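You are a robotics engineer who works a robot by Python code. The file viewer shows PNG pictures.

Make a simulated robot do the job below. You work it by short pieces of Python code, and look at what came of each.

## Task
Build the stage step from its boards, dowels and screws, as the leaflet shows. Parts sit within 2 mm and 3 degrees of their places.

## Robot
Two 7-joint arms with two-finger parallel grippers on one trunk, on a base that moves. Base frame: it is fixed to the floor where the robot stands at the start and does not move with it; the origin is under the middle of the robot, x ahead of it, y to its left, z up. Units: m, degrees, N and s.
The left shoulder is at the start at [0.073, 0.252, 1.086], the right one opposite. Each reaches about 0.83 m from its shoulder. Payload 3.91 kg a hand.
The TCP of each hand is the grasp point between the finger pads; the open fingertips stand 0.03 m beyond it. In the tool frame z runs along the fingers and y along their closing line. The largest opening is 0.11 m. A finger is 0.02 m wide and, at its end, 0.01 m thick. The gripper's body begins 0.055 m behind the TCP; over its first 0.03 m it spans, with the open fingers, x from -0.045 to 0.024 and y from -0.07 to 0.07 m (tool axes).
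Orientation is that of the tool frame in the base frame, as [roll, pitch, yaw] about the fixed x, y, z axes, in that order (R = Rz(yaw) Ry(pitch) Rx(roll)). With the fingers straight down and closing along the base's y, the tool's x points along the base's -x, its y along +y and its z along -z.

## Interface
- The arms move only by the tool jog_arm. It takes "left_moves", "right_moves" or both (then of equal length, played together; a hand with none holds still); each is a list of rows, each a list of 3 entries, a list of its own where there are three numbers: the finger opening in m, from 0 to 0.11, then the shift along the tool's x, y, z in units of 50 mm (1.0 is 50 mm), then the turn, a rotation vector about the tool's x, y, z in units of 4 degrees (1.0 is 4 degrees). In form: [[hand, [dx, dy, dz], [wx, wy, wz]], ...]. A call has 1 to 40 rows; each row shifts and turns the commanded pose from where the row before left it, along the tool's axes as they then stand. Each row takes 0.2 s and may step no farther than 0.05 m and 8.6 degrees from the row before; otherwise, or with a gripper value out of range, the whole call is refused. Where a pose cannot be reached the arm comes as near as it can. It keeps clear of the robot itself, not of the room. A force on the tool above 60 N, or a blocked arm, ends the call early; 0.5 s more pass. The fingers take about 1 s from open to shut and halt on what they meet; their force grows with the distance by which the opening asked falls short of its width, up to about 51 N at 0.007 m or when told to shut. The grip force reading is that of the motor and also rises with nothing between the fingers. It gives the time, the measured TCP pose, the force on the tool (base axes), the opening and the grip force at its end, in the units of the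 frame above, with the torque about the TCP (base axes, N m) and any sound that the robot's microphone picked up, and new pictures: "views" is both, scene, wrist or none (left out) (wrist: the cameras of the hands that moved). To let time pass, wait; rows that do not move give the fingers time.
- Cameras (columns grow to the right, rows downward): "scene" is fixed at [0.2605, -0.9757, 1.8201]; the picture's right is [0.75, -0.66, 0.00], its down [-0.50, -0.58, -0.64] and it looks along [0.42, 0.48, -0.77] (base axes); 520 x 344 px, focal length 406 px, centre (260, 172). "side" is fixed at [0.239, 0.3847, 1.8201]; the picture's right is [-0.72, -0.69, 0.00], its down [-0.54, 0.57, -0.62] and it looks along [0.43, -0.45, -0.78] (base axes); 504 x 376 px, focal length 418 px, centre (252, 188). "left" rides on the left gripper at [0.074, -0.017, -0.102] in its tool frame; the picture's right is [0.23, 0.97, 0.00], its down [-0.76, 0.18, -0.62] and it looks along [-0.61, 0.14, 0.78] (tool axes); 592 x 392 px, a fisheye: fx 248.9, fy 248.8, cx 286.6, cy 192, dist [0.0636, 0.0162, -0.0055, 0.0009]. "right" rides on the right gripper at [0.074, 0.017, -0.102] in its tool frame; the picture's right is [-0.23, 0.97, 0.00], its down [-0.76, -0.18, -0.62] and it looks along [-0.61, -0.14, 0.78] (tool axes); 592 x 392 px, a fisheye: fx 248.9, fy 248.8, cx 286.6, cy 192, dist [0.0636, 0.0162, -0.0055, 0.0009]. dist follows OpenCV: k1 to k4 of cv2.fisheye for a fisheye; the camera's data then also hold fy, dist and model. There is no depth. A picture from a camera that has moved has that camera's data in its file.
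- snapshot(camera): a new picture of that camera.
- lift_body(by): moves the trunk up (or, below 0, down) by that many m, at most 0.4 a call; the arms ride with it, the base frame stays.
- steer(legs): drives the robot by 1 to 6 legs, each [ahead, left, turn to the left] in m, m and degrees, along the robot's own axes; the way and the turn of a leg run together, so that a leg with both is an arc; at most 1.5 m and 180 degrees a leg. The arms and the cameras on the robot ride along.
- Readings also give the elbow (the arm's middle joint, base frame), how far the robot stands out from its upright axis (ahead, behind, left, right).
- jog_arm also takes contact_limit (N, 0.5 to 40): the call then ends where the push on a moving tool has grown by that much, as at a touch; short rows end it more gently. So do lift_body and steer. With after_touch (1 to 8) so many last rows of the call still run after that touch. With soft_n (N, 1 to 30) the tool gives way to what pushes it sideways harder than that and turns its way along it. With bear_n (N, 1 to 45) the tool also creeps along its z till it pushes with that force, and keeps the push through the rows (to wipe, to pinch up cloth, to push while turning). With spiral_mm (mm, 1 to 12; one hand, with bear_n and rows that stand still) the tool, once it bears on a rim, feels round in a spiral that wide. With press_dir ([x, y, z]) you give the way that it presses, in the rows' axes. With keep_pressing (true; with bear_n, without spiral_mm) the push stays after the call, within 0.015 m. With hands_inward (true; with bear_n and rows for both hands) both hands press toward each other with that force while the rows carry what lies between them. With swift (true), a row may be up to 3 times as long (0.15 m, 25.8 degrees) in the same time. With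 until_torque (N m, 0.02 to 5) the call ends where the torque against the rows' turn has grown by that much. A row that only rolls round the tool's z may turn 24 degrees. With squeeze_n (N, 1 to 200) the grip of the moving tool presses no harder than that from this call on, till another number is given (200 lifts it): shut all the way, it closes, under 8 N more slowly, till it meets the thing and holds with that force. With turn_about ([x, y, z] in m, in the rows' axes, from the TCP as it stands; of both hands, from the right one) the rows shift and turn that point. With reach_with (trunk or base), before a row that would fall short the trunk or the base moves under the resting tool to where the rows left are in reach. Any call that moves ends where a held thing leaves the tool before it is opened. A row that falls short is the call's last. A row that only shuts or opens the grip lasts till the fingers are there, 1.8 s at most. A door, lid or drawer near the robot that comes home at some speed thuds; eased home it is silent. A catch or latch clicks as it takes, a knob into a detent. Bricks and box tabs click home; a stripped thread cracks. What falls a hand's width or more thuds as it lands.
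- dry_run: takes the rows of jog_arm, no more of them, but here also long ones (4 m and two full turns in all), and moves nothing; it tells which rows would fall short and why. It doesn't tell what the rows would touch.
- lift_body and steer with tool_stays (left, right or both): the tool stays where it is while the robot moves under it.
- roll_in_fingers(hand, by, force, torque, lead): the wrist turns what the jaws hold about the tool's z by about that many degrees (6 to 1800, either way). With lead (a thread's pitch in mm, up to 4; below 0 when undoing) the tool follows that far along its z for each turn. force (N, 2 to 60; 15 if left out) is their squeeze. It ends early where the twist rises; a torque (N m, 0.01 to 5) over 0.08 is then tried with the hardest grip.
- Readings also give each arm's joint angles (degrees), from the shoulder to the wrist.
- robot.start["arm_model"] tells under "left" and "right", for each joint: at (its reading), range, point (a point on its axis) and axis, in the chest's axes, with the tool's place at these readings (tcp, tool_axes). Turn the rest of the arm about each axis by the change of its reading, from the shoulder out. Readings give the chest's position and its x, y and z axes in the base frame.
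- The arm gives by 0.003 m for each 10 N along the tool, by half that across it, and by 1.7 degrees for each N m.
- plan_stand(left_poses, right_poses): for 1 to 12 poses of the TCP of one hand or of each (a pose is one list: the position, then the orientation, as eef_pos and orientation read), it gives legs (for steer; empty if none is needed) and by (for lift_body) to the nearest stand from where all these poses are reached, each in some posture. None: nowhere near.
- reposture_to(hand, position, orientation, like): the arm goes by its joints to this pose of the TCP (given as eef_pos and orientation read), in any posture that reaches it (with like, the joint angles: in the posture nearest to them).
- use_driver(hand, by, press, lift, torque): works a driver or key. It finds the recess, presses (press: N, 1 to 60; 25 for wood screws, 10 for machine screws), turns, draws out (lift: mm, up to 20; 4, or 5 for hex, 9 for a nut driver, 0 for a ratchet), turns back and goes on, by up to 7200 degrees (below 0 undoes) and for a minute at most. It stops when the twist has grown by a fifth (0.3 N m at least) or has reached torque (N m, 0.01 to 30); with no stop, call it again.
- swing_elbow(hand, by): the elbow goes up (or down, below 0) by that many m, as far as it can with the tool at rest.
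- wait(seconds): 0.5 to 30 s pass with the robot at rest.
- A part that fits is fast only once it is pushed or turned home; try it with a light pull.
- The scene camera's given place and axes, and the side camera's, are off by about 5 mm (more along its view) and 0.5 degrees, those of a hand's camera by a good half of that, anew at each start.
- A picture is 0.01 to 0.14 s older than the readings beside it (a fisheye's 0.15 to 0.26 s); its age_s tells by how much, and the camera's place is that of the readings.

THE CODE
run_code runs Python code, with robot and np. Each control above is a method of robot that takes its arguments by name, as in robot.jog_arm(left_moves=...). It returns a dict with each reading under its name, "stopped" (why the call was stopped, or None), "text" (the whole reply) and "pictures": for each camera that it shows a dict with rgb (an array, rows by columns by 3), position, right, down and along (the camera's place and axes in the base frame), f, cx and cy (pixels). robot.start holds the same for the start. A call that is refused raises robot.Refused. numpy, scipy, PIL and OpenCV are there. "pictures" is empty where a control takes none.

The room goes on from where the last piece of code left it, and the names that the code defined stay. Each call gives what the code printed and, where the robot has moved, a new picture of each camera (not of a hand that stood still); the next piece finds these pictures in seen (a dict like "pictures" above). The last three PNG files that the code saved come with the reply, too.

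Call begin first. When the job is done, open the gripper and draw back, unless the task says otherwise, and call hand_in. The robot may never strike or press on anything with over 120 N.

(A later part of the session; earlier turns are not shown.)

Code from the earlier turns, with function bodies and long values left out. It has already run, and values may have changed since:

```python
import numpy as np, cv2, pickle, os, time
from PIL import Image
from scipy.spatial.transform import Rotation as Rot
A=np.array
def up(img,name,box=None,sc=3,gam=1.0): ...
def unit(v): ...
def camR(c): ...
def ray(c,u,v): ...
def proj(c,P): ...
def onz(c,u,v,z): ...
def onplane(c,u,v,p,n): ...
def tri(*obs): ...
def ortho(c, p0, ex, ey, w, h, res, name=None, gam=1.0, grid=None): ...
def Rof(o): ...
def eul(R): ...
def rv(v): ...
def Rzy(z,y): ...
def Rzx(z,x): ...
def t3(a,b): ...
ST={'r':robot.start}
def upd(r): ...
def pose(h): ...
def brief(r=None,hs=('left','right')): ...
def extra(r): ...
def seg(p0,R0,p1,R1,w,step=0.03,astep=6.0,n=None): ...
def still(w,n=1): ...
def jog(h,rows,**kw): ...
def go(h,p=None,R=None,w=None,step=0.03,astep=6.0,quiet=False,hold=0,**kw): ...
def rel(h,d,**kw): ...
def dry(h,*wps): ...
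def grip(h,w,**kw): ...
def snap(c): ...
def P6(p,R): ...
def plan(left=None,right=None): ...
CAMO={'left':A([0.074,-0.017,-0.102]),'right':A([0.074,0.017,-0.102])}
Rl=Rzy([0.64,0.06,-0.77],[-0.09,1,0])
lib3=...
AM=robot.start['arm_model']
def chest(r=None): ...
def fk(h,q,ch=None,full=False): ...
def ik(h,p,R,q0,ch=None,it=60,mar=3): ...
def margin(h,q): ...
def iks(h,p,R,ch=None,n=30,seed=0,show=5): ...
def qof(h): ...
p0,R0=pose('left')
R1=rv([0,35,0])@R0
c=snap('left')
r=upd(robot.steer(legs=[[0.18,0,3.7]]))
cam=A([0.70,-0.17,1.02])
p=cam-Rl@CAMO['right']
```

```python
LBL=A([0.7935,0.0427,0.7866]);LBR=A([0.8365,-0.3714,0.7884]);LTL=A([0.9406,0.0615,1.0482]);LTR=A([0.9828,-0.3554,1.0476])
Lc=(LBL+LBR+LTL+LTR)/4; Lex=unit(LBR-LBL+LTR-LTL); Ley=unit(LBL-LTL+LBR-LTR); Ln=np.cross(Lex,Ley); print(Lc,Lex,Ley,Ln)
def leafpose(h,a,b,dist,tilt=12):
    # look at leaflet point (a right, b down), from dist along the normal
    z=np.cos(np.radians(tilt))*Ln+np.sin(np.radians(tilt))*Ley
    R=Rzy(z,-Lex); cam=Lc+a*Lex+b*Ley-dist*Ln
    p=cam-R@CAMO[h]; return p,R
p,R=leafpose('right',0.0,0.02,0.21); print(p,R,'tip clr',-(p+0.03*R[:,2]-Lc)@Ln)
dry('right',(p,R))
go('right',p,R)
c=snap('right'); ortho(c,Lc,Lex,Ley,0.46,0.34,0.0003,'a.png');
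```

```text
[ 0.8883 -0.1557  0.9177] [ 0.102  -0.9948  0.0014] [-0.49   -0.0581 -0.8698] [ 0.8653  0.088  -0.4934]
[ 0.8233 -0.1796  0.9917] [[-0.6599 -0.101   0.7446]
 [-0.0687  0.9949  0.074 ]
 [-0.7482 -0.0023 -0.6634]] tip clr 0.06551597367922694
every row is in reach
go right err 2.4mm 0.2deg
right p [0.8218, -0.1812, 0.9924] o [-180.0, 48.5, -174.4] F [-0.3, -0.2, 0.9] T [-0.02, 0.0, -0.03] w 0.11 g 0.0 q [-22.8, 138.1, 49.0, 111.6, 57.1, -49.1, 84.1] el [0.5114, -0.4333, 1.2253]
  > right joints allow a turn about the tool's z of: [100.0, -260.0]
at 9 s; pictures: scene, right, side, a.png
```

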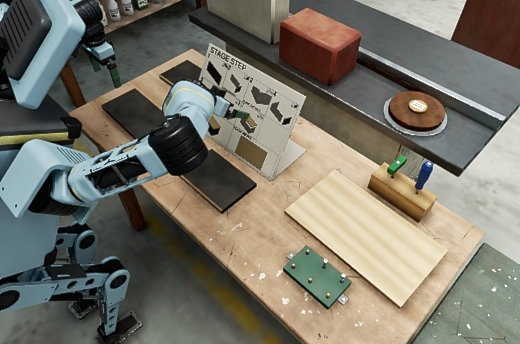

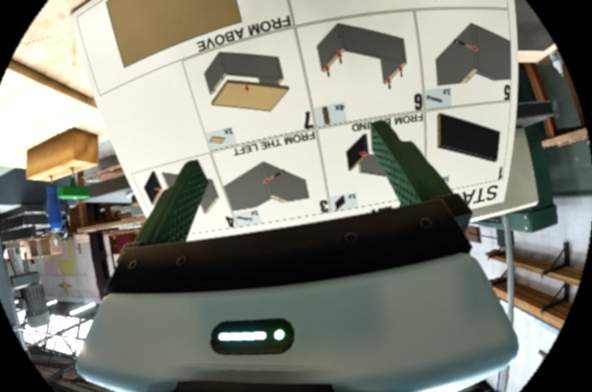

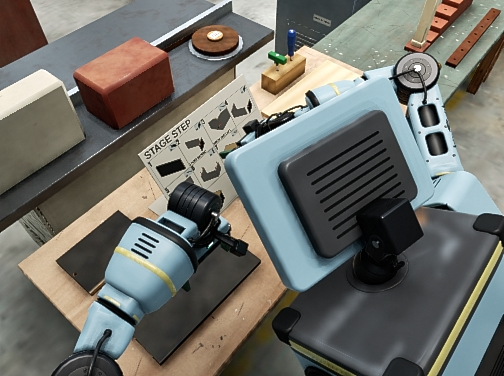

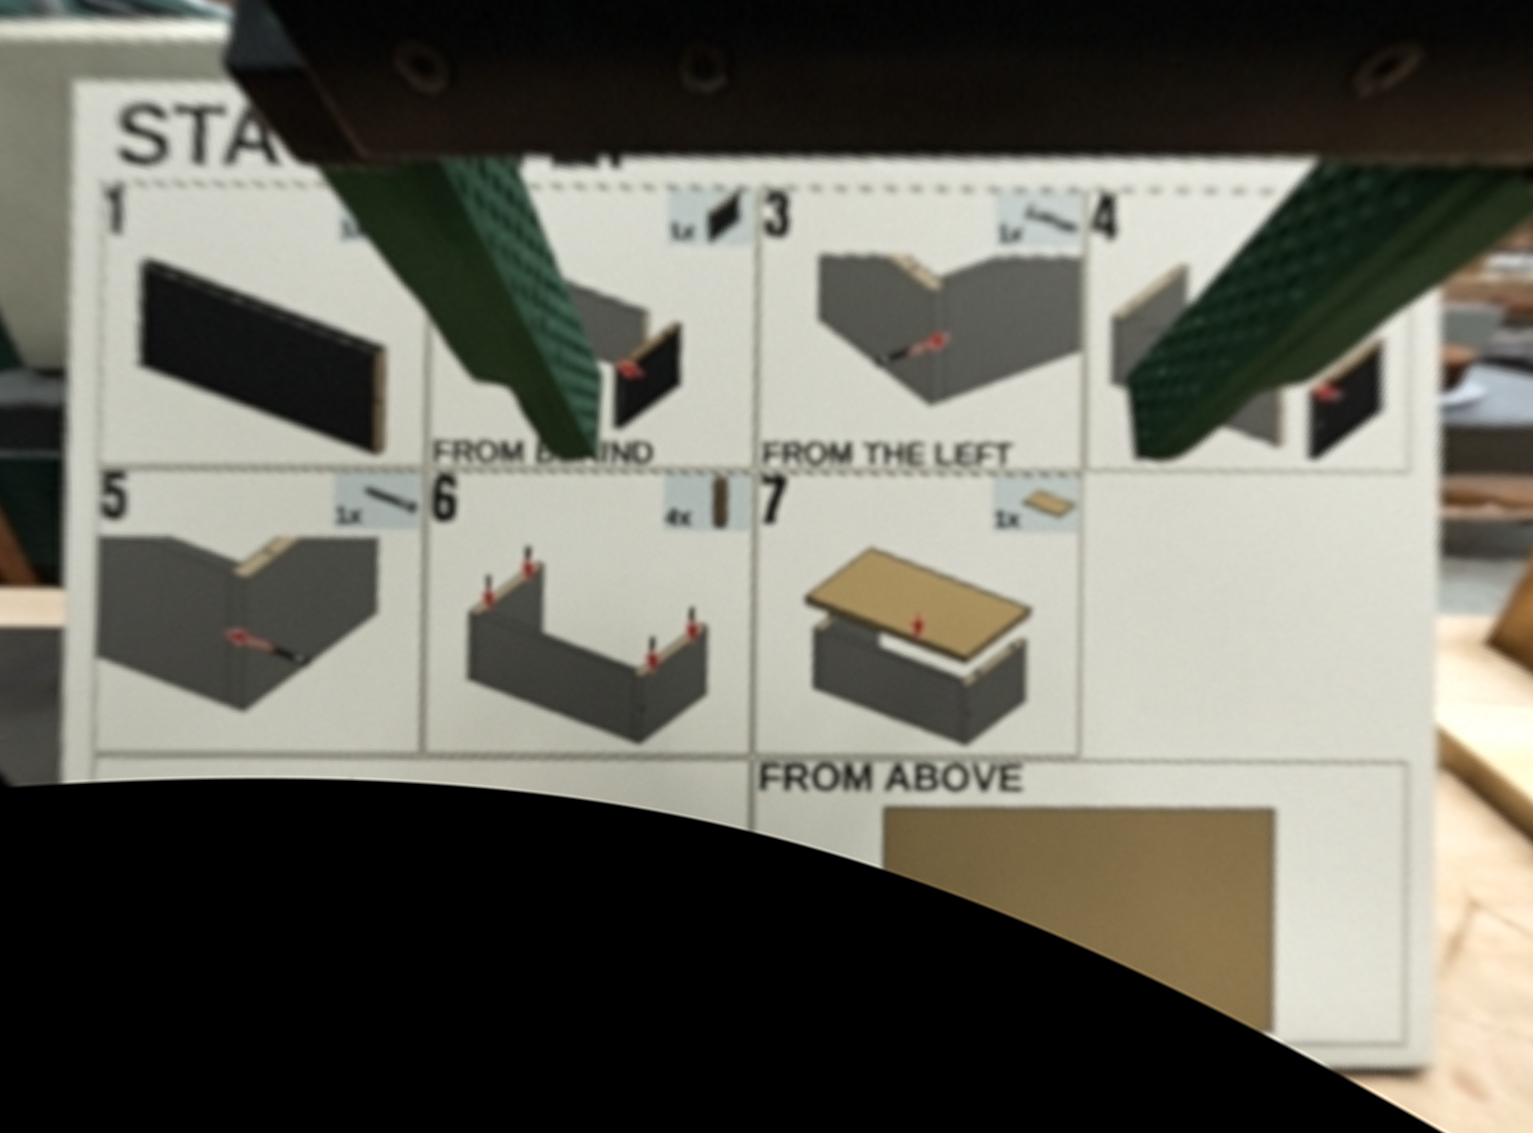

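```python
LF=[c]
for a,b in [(0.12,-0.065),(0.0,-0.065),(-0.10,-0.065)]:
    p,R=leafpose('right',a,b,0.175)
    go('right',p,R,quiet=True); robot.wait(seconds=0.5); LF.append(snap('right'))
brief()
ortho(LF[1],Lc+0.1*Lex-0.04*Ley,Lex,Ley,0.24,0.18,0.00018,'a.png',gam=0.8)
ortho(LF[2],Lc+0.0*Lex-0.04*Ley,Lex,Ley,0.24,0.18,0.00018,'b.png',gam=0.8)
ortho(LF[3],Lc-0.1*Lex-0.04*Ley,Lex,Ley,0.24,0.18,0.00018,'c.png',gam=0.8);
```

```text
go right err 5.6mm 0.4deg
right p [0.9066, -0.2872, 1.0525] o [179.9, 48.4, -173.9] F [0.0, 0.2, -0.2] T [-0.03, -0.01, -0.01] w 0.11 g 0.1 q [-21.1, 134.6, 47.4, 87.1, 84.3, -38.7, 45.1] el [0.4973, -0.447, 1.2211]
  > right joints allow a turn about the tool's z of: [130.0, -210.0]
go right err 41.7mm 0.3deg
right p [0.891, -0.1133, 1.0481] o [-179.5, 48.6, -174.0] F [-0.1, 0.0, -0.6] T [-0.03, -0.02, -0.04] w 0.11 g 0.1 q [-46.8, 146.7, 88.7, 89.8, 58.6, -68.6, 61.1] el [0.5731, -0.3802, 1.1403]
  > right hand out of reach, approached as far as the arm can: row 3 (row 3: joint 2 at its end (1 is at the shoulder); short by 0.017 m and 0.0 degrees)
  > right joints allow a turn about the tool's z of: [110.0, -230.0]
left p [0.5951, 0.1541, 1.0502] o [179.9, -0.1, -175.8] F [0.7, 0.2, 0.1] T [0.04, 0.01, -0.01] w 0.1099 g 0.1 q [146.0, 34.3, -90.0, 112.8, -65.5, 94.9, -100.3] el [0.4949, 0.4437, 1.2017]
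right p [0.891, -0.1133, 1.0481] o [-179.5, 48.6, -174.0] F [-0.1, 0.0, -0.6] T [-0.03, -0.02, -0.04] w 0.11 g 0.1 q [-46.8, 146.7, 88.7, 89.8, 58.6, -68.6, 61.1] el [0.5731, -0.3802, 1.1403]
at 14 s; pictures: scene, right, side, a.png, b.png, c.png
```

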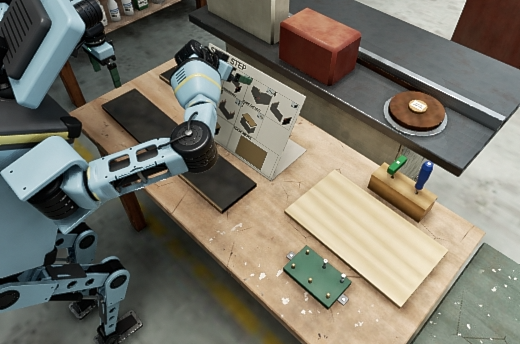

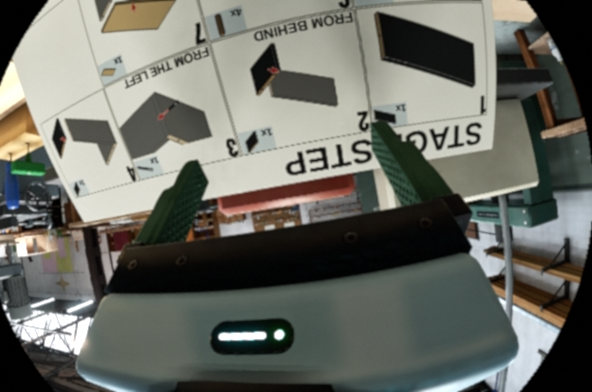

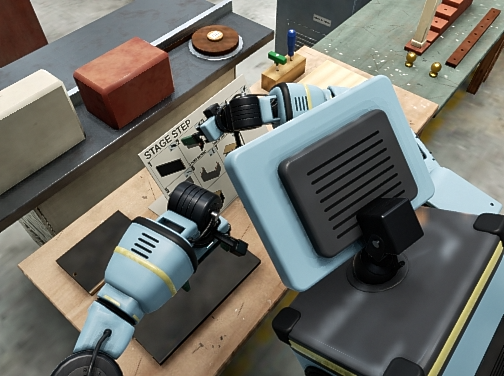

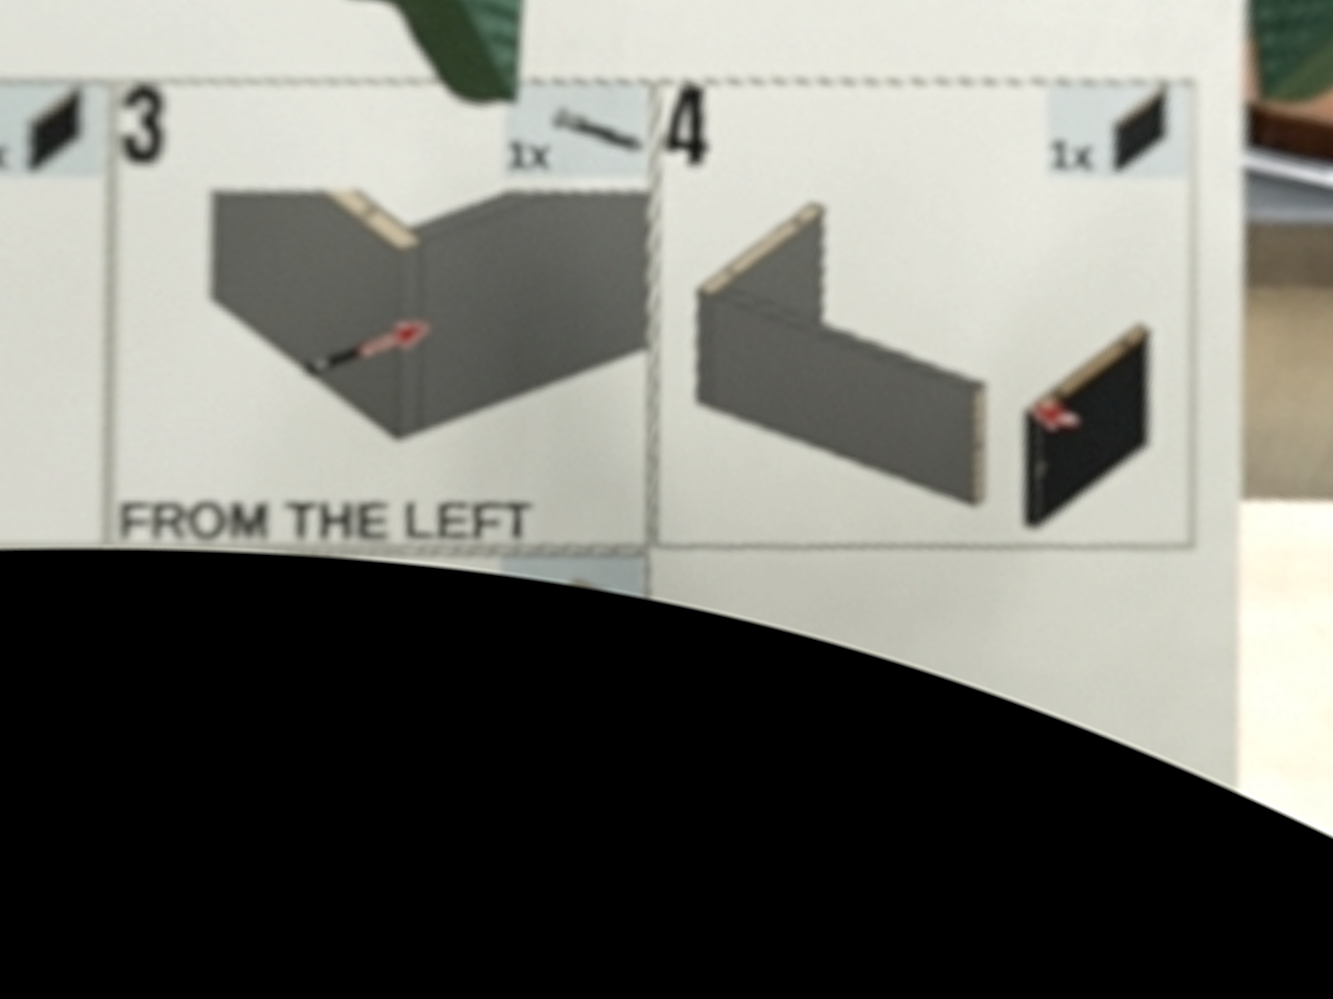

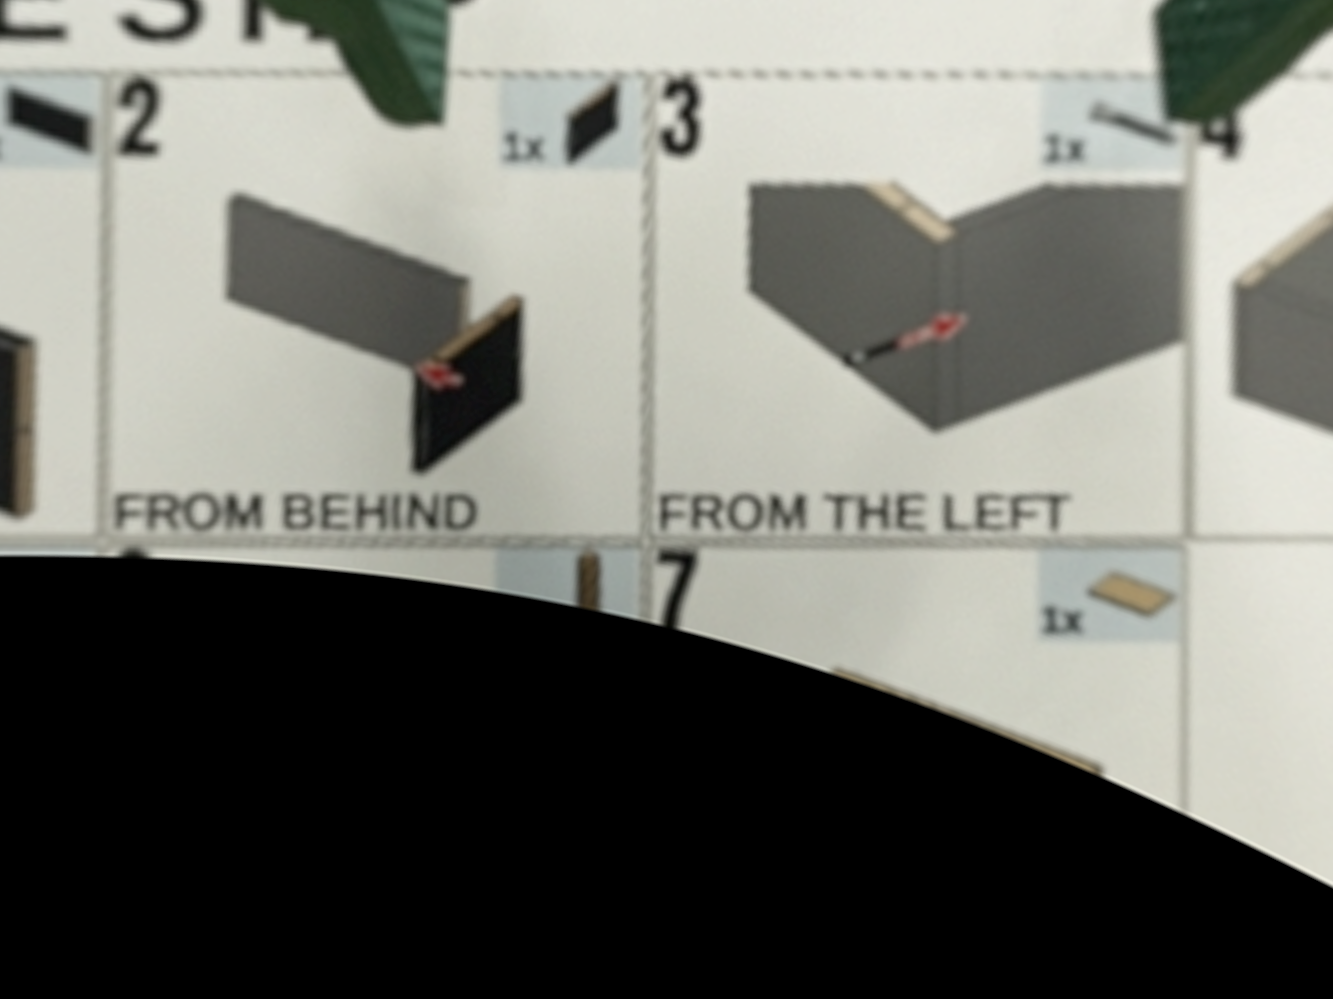

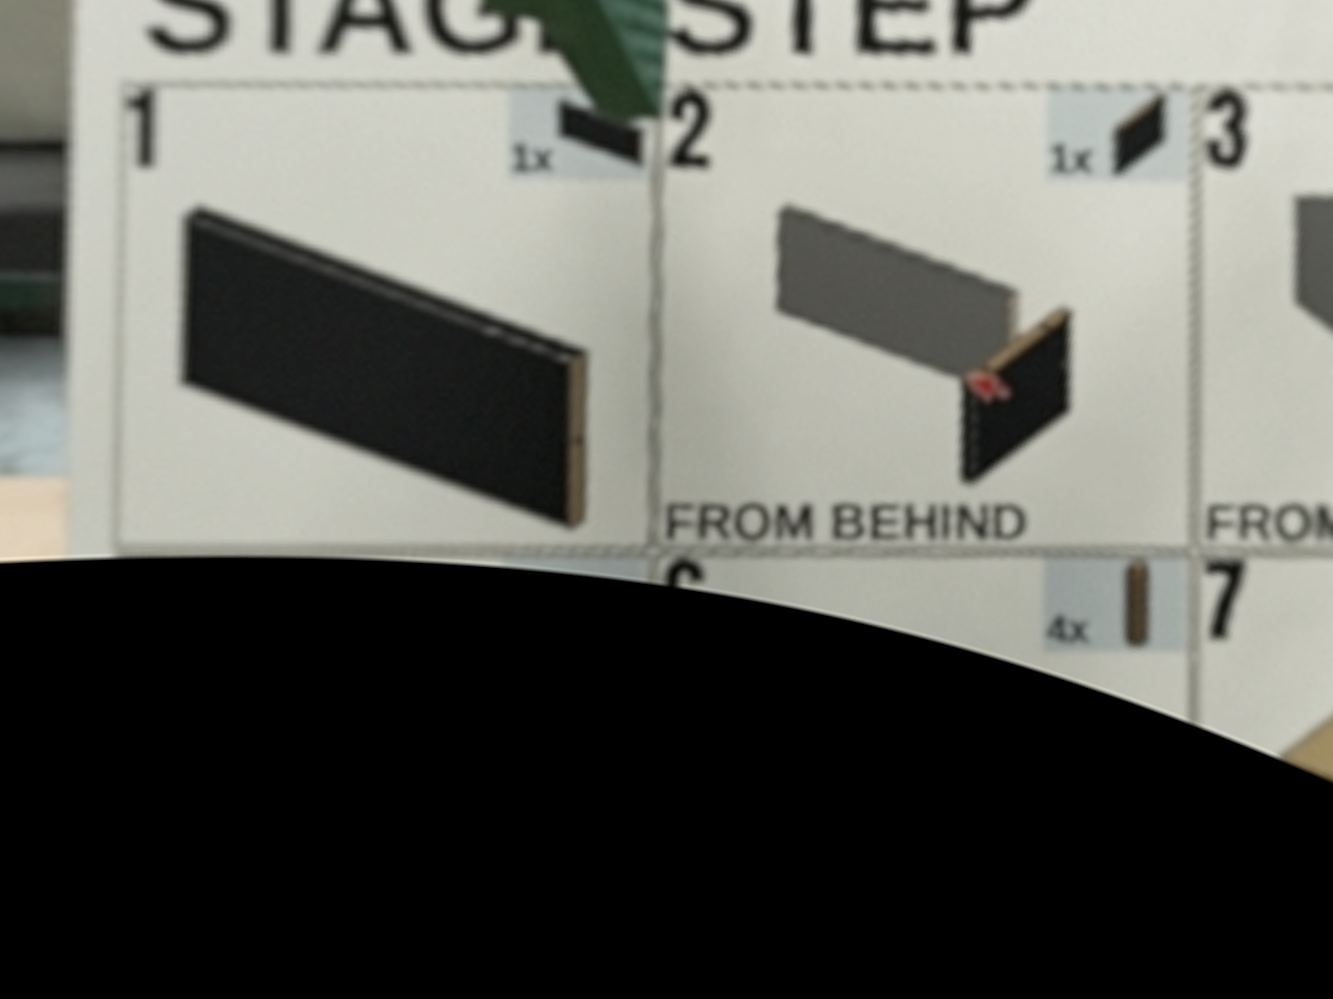

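```python
for a,b,d in [(-0.06,0.0,0.19),(-0.065,0.025,0.18),(0.03,0.025,0.18),(0.08,0.09,0.2),(-0.06,0.095,0.19)]:
    p,R=leafpose('right',a,b,d)
    go('right',p,R,quiet=True); robot.wait(seconds=0.5); LF.append(snap('right'))
brief()
ortho(LF[5],Lc-0.1*Lex+0.02*Ley,Lex,Ley,0.24,0.12,0.00016,'a.png',gam=0.8)
ortho(LF[6],Lc+0.0*Lex+0.02*Ley,Lex,Ley,0.24,0.12,0.00016,'b.png',gam=0.8)
i1=ortho(LF[8],Lc-0.1*Lex+0.1*Ley,Lex,Ley,0.24,0.11,0.00018,gam=0.7);i2=ortho(LF[7],Lc+0.1*Lex+0.1*Ley,Lex,Ley,0.24,0.11,0.00018,gam=0.8)
Image.fromarray(np.vstack([i1,i2])).save('c.png')
```

```text
left p [0.5949, 0.1534, 1.05] o [179.9, -0.1, -175.9] F [-0.9, 0.0, 0.0] T [0.02, 0.02, -0.01] w 0.1099 g 0.1 q [143.8, 34.5, -91.4, 113.7, -67.2, 93.3, -100.2] el [0.4934, 0.4447, 1.2121]
right p [0.7986, -0.1212, 0.9163] o [-179.9, 48.4, -174.3] F [0.1, -0.1, -0.2] T [0.0, 0.03, 0.01] w 0.11 g 0.1 q [-52.6, 139.5, 71.5, 113.3, 39.1, -65.6, 88.3] el [0.5566, -0.417, 1.1192]
at 22 s; pictures: scene, right, side, a.png, b.png, c.png
```

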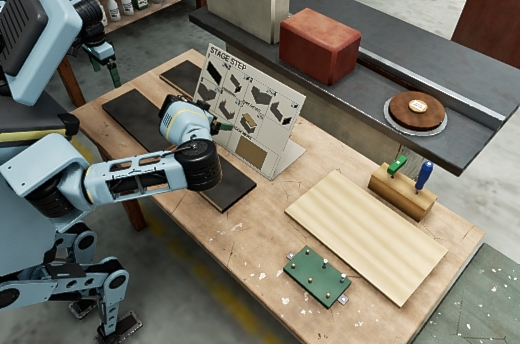

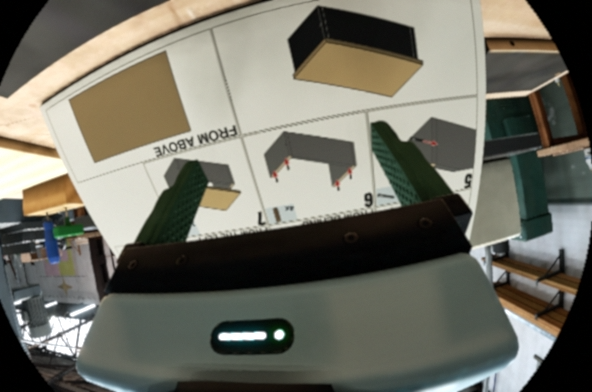

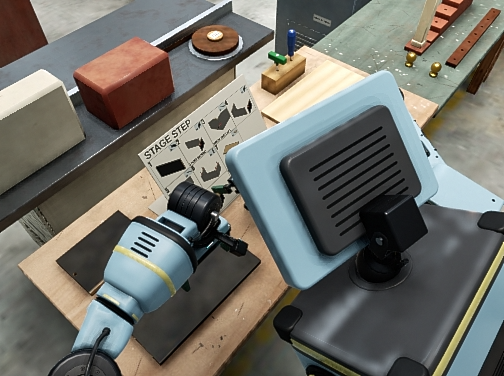

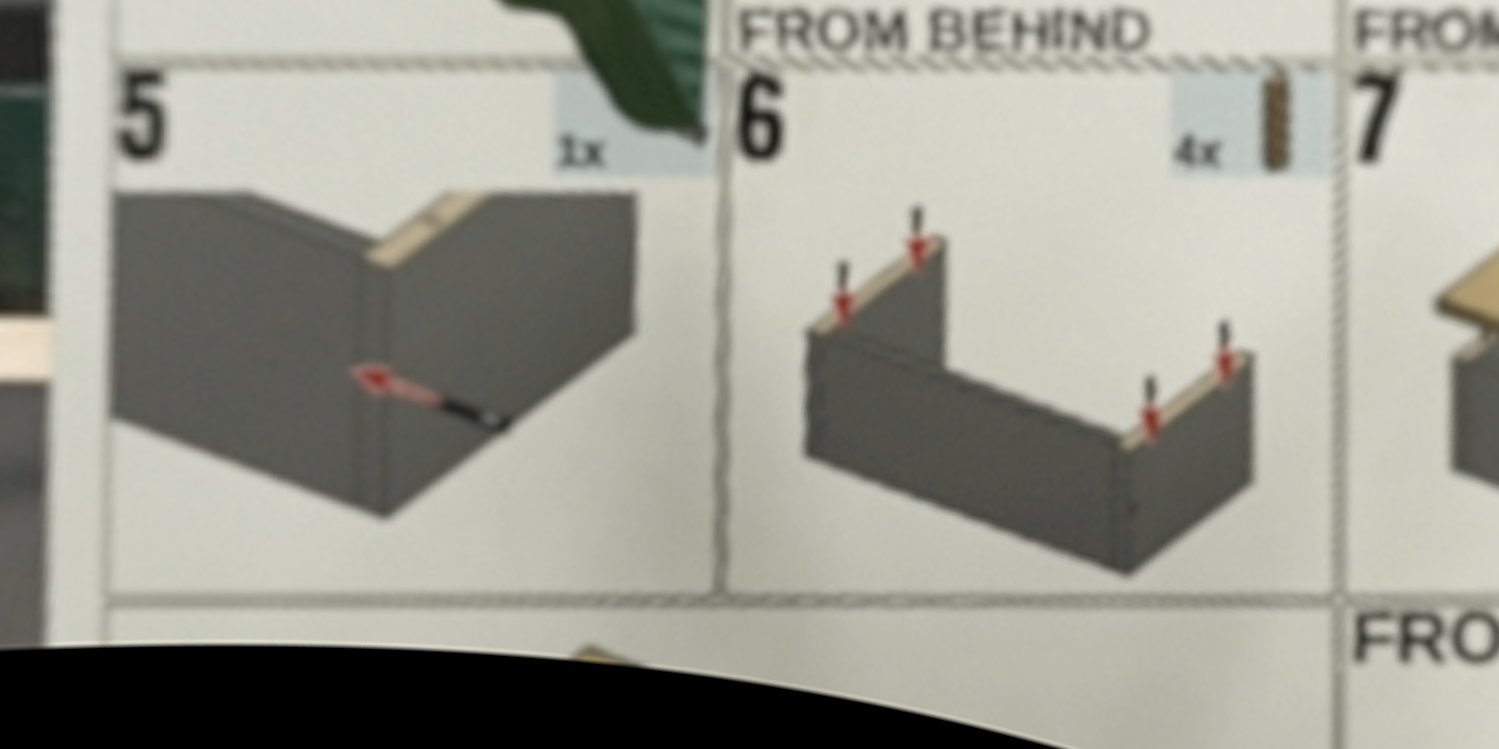

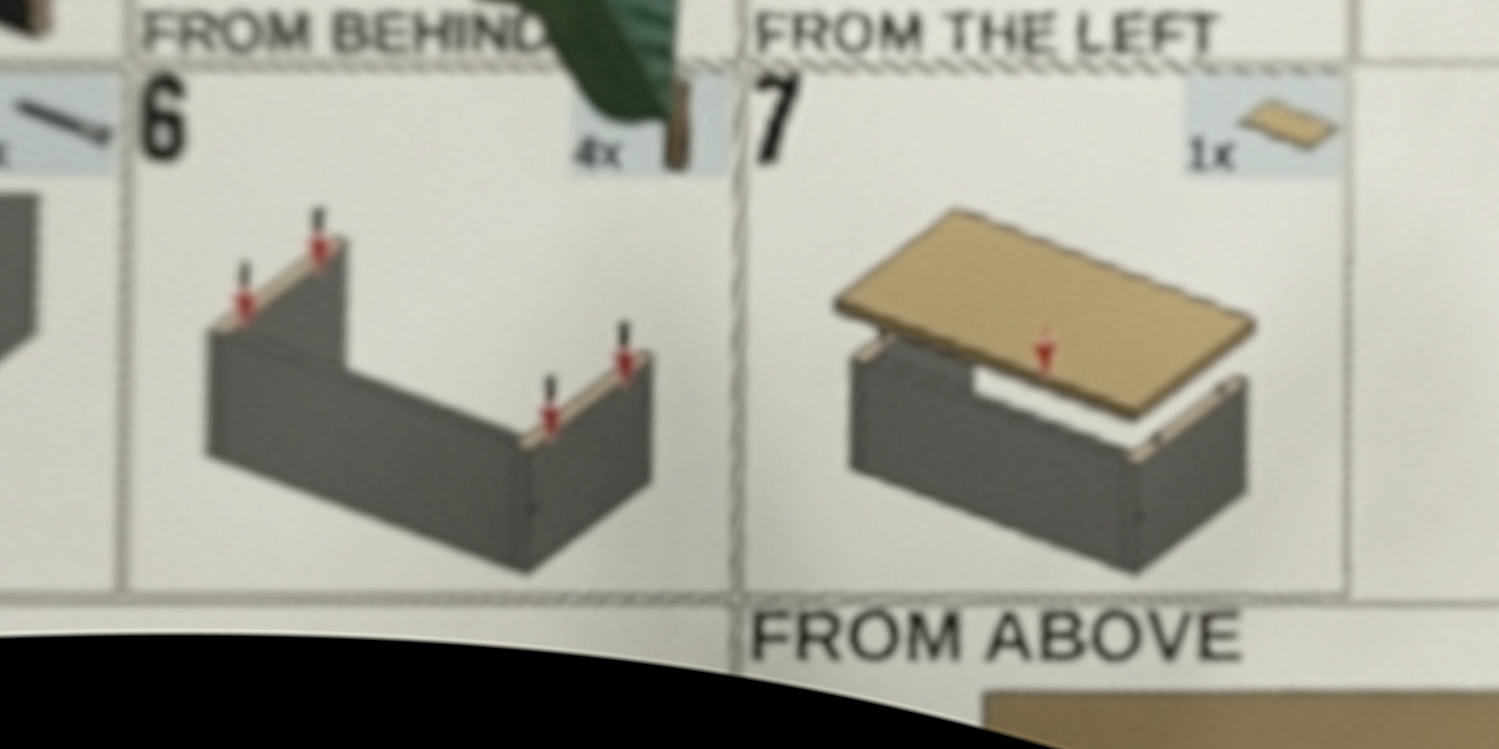

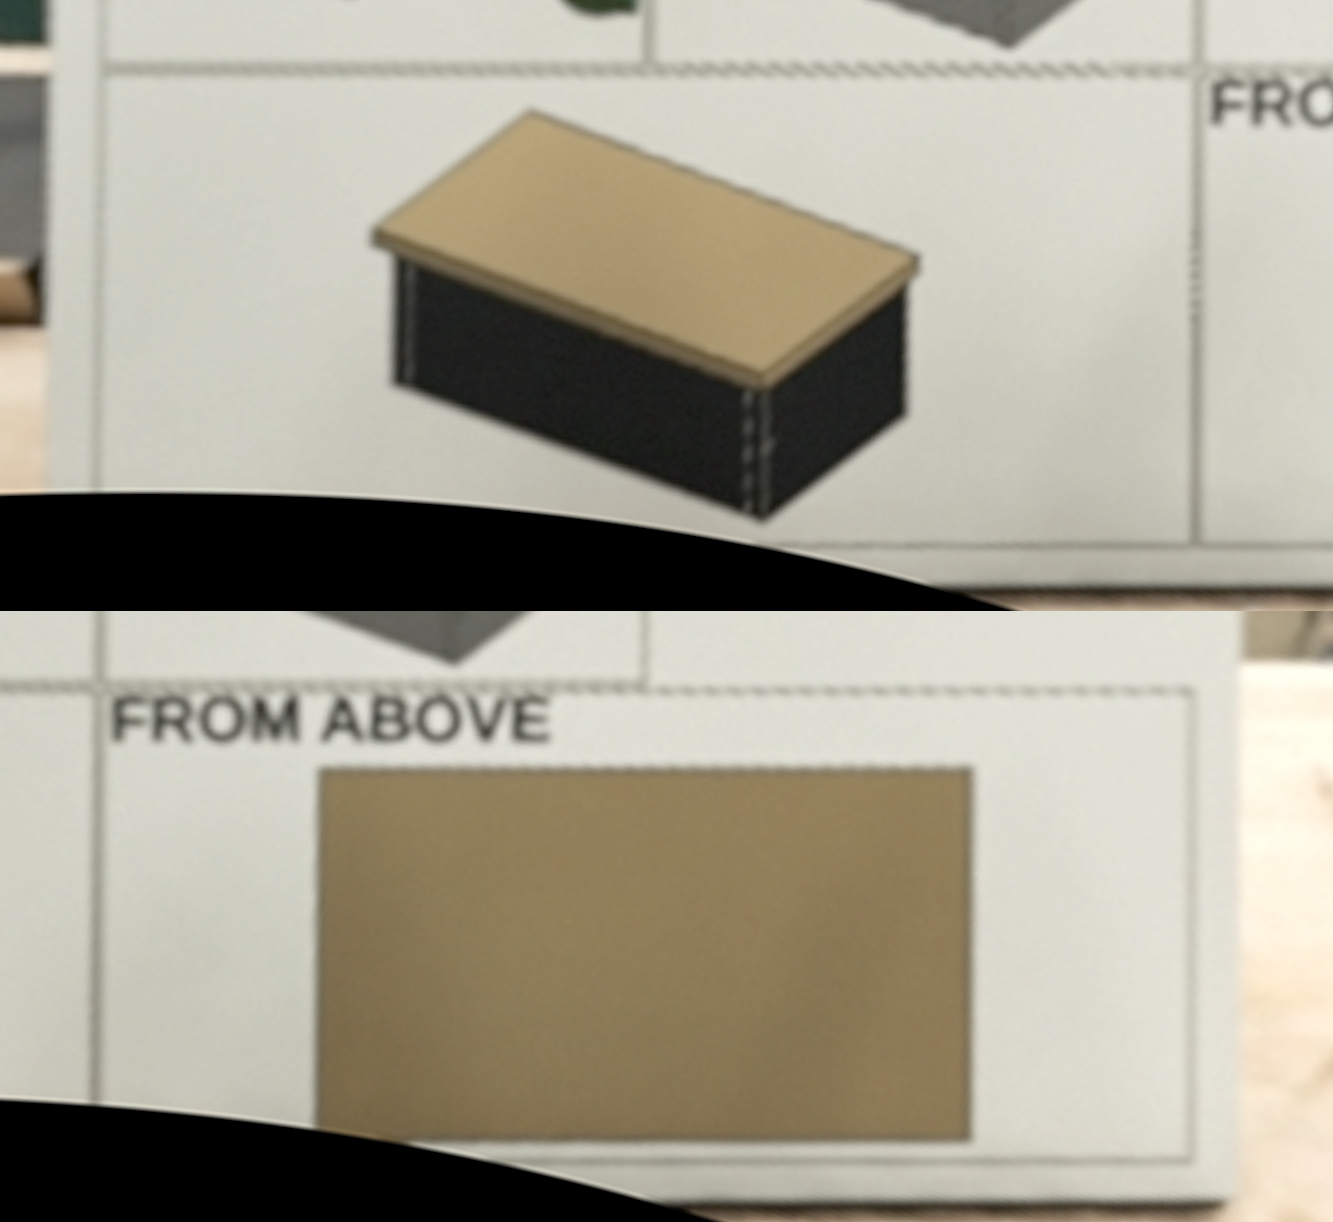

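```python
Rd=Rof([180,0,-176.2])
go('right',[0.66,-0.32,1.05],rv([0,-20,0])@Rd)
p=A([0.68,-0.62,1.02]); o=iks('right',p,Rd)
dry('right',(p,Rd))
```

```text
go right err 2.9mm 0.3deg
right p [0.6614, -0.3193, 1.0475] o [-178.8, 20.2, -176.2] F [-0.2, 0.3, 0.3] T [-0.01, -0.02, 0.01] w 0.11 g 0.1 q [-23.0, 106.3, 76.3, 122.7, 93.9, -90.0, 48.4] el [0.3948, -0.5424, 1.1529]
  > right joints allow a turn about the tool's z of: [120.0, -220.0]
  m 29 [  6. 118.   9.  66. 121. -85. -17.] el [ 0.39 -0.53  1.22]
  m 26 [  5. 115.  17.  66. 115. -89. -15.] el [ 0.38 -0.53  1.2 ]
  m 24 [  3. 113.  22.  66. 112. -91. -14.] el [ 0.38 -0.54  1.19]
  m 24 [146.  14.  99.  66.  61.  87. 103.] el [ 0.57 -0.33  1.21]
  m 24 [  3. 112.  22.  66. 111. -91. -14.] el [ 0.38 -0.54  1.19]
every row is in reach
at 25 s; pictures: scene, right, side
```

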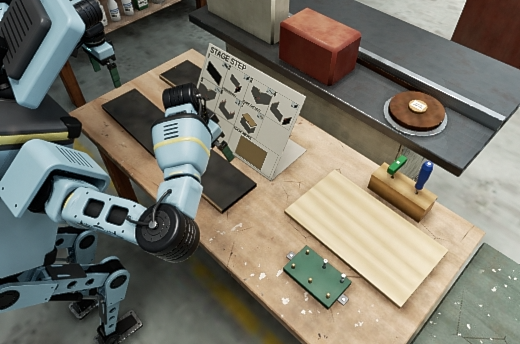

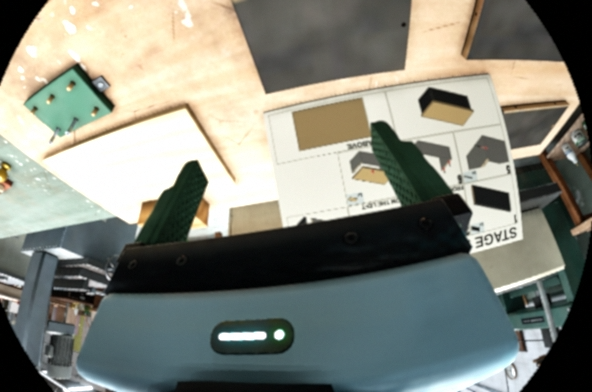

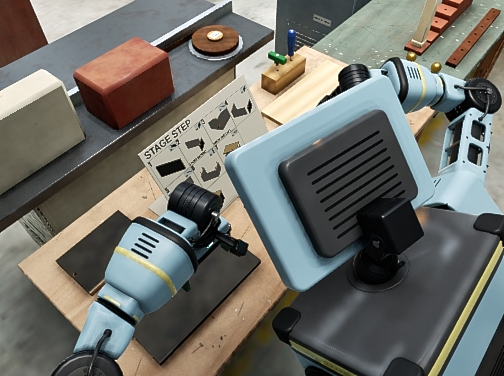

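```python
VR=[]
def view(h,p,R,lst,**kw):
    go(h,p,R,quiet=True,**kw); upd(robot.wait(seconds=0.6)); r=robot.snapshot(camera=h); c=r['pictures'][h]
    c['tp'],c['tR']=pose(h); c['h']=h; lst.append(c); return c
def aimpose(h,T,dist,R,ang=25):
    # target T seen at ang degrees from the tool z (toward -x), dist from the camera
    d=unit(A([-np.sin(np.radians(ang)),-CAMO[h][1]*np.sin(np.radians(ang))/0.074,np.cos(np.radians(ang))]))
    return A(T)-R@(CAMO[h]+dist*d),R
T=A([0.70,-0.70,0.81])
for dist,yaw,pit,rol in [(0.30,0,0,0),(0.24,-35,10,0),(0.24,-70,0,0),(0.26,30,0,0),(0.26,65,0,10),(0.22,0,-15,-15),(0.22,0,12,0)]:
    R=rv([0,0,yaw])@rv([rol,0,0])@rv([0,pit,0])@Rd
    p,R=aimpose('right',T,dist,R,20); print(p)
    view('right',p,R,VR)
brief()
Image.fromarray(np.vstack([np.hstack([v['rgb'][:240] for v in VR[i:i+2]]) for i in (0,2,4)])).save('a.png')
up(VR[-1],'b.png',(170,20,420,200),5)
```

```text
[ 0.6713 -0.6954  0.989 ]
[ 0.7118 -0.7067  0.9323]
go right err 31.8mm 15.9deg
right p [0.6932, -0.7004, 0.9574] o [178.9, -5.6, 164.2] F [1.3, 0.7, -0.1] T [0.02, -0.03, 0.01] w 0.11 g 0.1 q [-47.8, 123.5, 71.6, 13.0, 98.6, -99.8, -24.5] el [0.4945, -0.4902, 1.1197]
  > right hand out of reach, approached as far as the arm can: row 5 (row 5: the arm is stretched; short by 0.009 m and 4.0 degrees)
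  > right joints allow a turn about the tool's z of: [200.0, -150.0]
[ 0.6985 -0.6921  0.9328]
[ 0.686  -0.7054  0.9516]
[ 0.7139 -0.7228  0.9498]
go right err 23.0mm 25.2deg
right p [0.6943, -0.7107, 0.9504] o [177.0, -0.3, -135.4] F [0.5, -0.5, 0.0] T [-0.03, 0.02, 0.01] w 0.11 g 0.1 q [-48.3, 123.3, 68.7, 11.3, 102.9, -96.5, -86.8] el [0.495, -0.489, 1.1164]
  > right hand out of reach, approached as far as the arm can: row 3 (row 3: the arm is stretched; short by 0.005 m and 5.0 degrees)
  > right joints allow a turn about the tool's z of: [260.0, -90.0]
[ 0.6721 -0.6739  0.9068]
[ 0.7206 -0.6998  0.912 ]
go right err 12.3mm 5.0deg
right p [0.7105, -0.6937, 0.9087] o [-177.9, -7.9, -175.8] F [0.4, 0.0, 0.7] T [-0.01, 0.02, -0.04] w 0.11 g 0.0 q [-52.3, 125.2, 62.9, 16.2, 104.9, -92.5, -40.2] el [0.5044, -0.4837, 1.0972]
  > right hand out of reach, approached as far as the arm can: row 6 (row 6: the arm is stretched; short by 0.009 m and 5.0 degrees)
  > right joints allow a turn about the tool's z of: [210.0, -130.0]
left p [0.5948, 0.1533, 1.05] o [179.9, -0.1, -175.8] F [0.1, 0.7, 0.9] T [0.03, 0.01, -0.02] w 0.1099 g 0.1 q [145.3, 34.4, -90.5, 113.2, -66.1, 94.3, -100.3] el [0.4935, 0.4431, 1.2054]
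right p [0.7105, -0.6937, 0.9088] o [-177.8, -7.9, -175.8] F [-0.9, -0.3, 0.5] T [0.0, 0.0, -0.06] w 0.11 g 0.0 q [-52.3, 125.2, 62.9, 16.3, 104.9, -92.5, -40.1] el [0.5044, -0.4837, 1.0972]
at 44 s; pictures: scene, right, side, a.png, b.png
```

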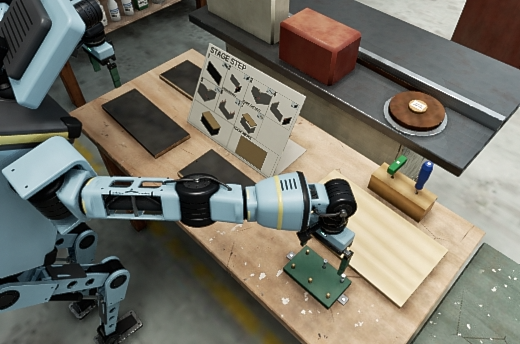

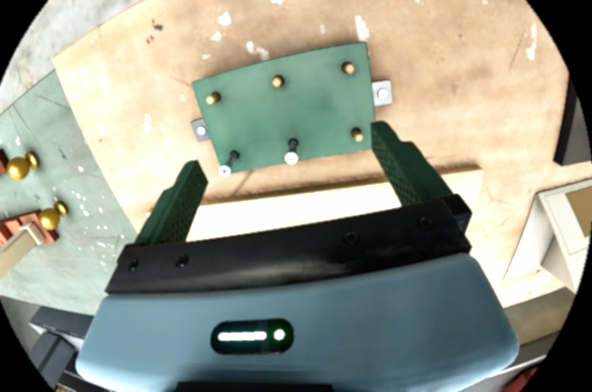

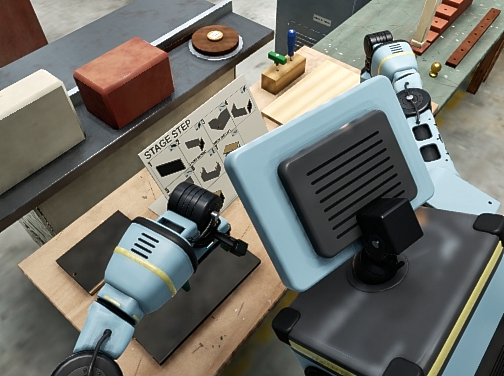

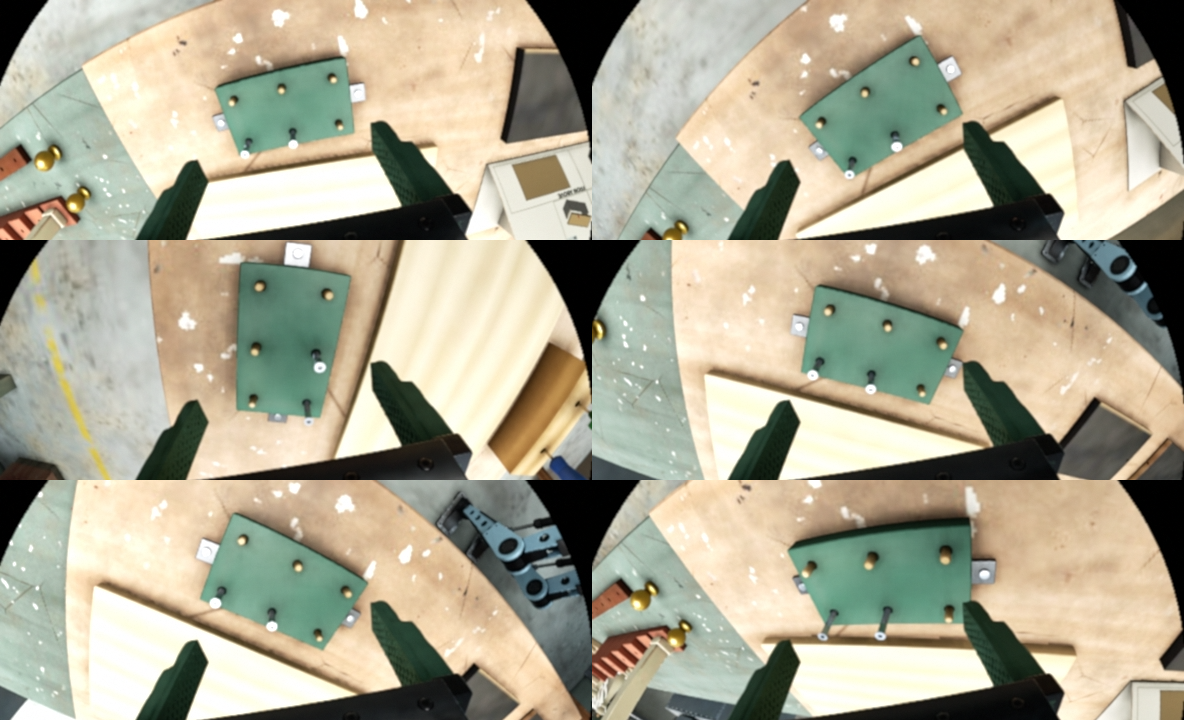

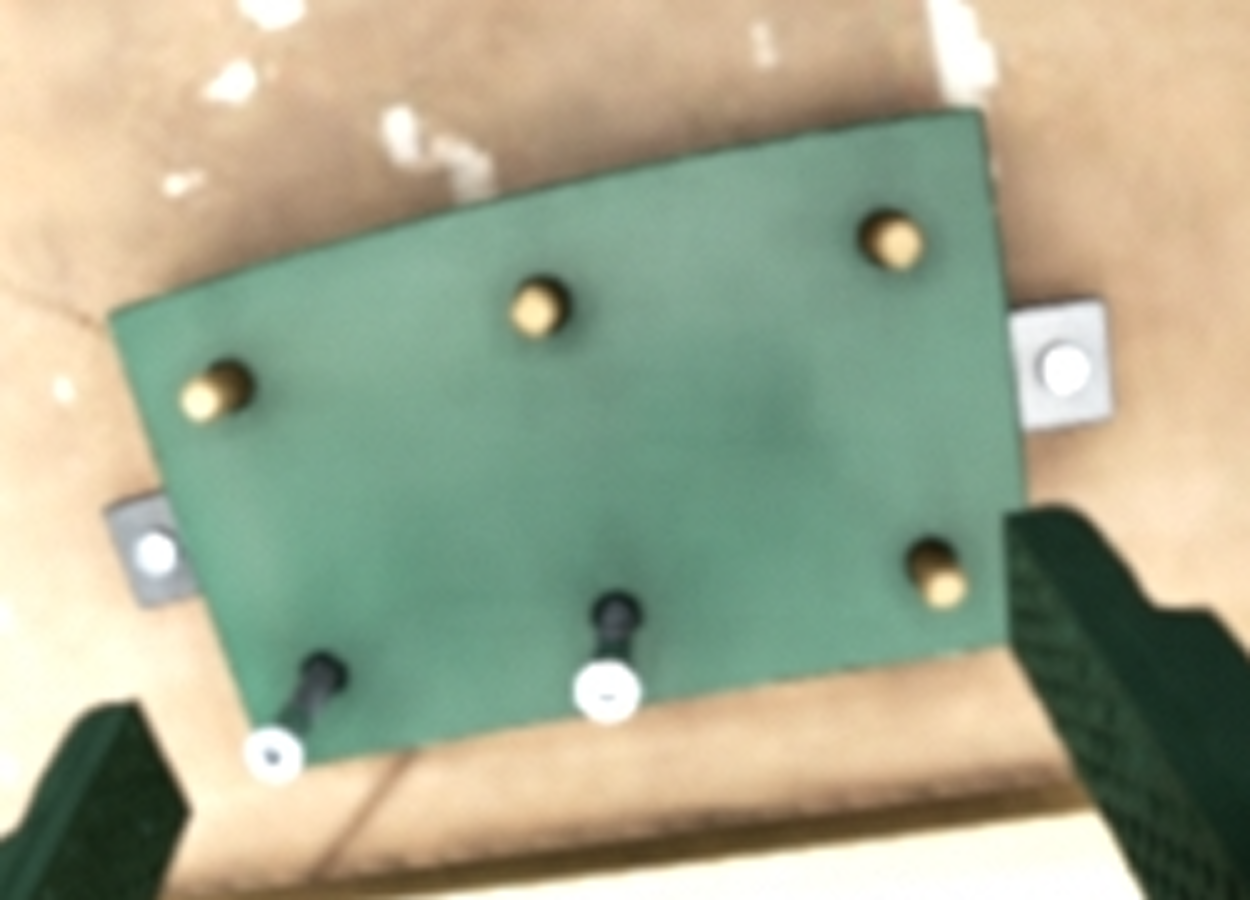

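```python
go('right',[0.64,-0.55,1.05],Rd,quiet=True)
r=upd(robot.steer(legs=[[0.03,-0.32,0]])); print(r['robot x, y, heading'],r['stopped']); brief()
for T,dist,yaw,pit,rol,ang in [([0.733,-0.73,0.84],0.15,0,20,0,25),([0.733,-0.73,0.84],0.16,90,10,0,22),([0.70,-0.70,0.81],0.24,130,0,0,20),([0.70,-0.70,0.81],0.2,45,20,0,20),([0.70,-0.70,0.81],0.22,-45,15,0,20),([0.72,-0.72,0.82],0.17,0,-35,0,22)]:
    R=rv([0,0,yaw])@rv([rol,0,0])@rv([0,pit,0])@Rd
    p,R=aimpose('right',T,dist,R,ang); print(p)
    view('right',p,R,VR)
brief()
Image.fromarray(np.vstack([np.hstack([v['rgb'][:240] for v in VR[i:i+2]]) for i in (7,9,11)])).save('a.png')
up(VR[7],'b.png',(170,20,420,200),5,gam=1.5);up(VR[-1],'c.png',(170,20,420,200),5)
```

```text
[0.2348, -0.3146, 4.2] None
left p [0.647, -0.1625, 1.0499] o [179.9, -0.1, -175.8] F [-0.4, 0.0, 0.3] T [-0.02, 0.01, 0.01] w 0.1099 g 0.0 q [145.4, 34.3, -90.5, 113.1, -66.0, 94.4, -100.3] el [0.5441, 0.1275, 1.2037]
right p [0.6952, -0.8643, 1.0498] o [-179.8, 0.0, -176.2] F [0.7, -0.3, 0.3] T [-0.03, 0.0, 0.01] w 0.11 g 0.1 q [-17.1, 97.5, 69.7, 87.4, 94.3, -111.6, 5.0] el [0.4089, -0.8796, 1.1229]
[ 0.7548 -0.7318  0.8675]
[ 0.7353 -0.7078  0.8826]
[ 0.7041 -0.7069  0.9328]
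[ 0.7252 -0.6761  0.8882]
[ 0.7185 -0.7182  0.9108]
[ 0.6972 -0.7217  0.8712]
left p [0.6483, -0.1634, 1.0492] o [179.9, -0.1, -175.8] F [0.1, -0.6, 0.1] T [0.0, 0.0, -0.02] w 0.1099 g 0.1 q [145.2, 34.4, -91.0, 113.3, -66.2, 93.9, -100.3] el [0.5477, 0.1268, 1.2084]
right p [0.6973, -0.7207, 0.8697] o [-177.6, 34.8, -175.4] F [-0.3, -0.3, -0.2] T [0.04, 0.0, -0.02] w 0.11 g 0.2 q [-28.4, 80.6, 49.5, 132.1, 55.4, -59.7, 42.5] el [0.3332, -0.8903, 1.0544]
at 71 s; pictures: scene, right, left, side, a.png, b.png, c.png
```

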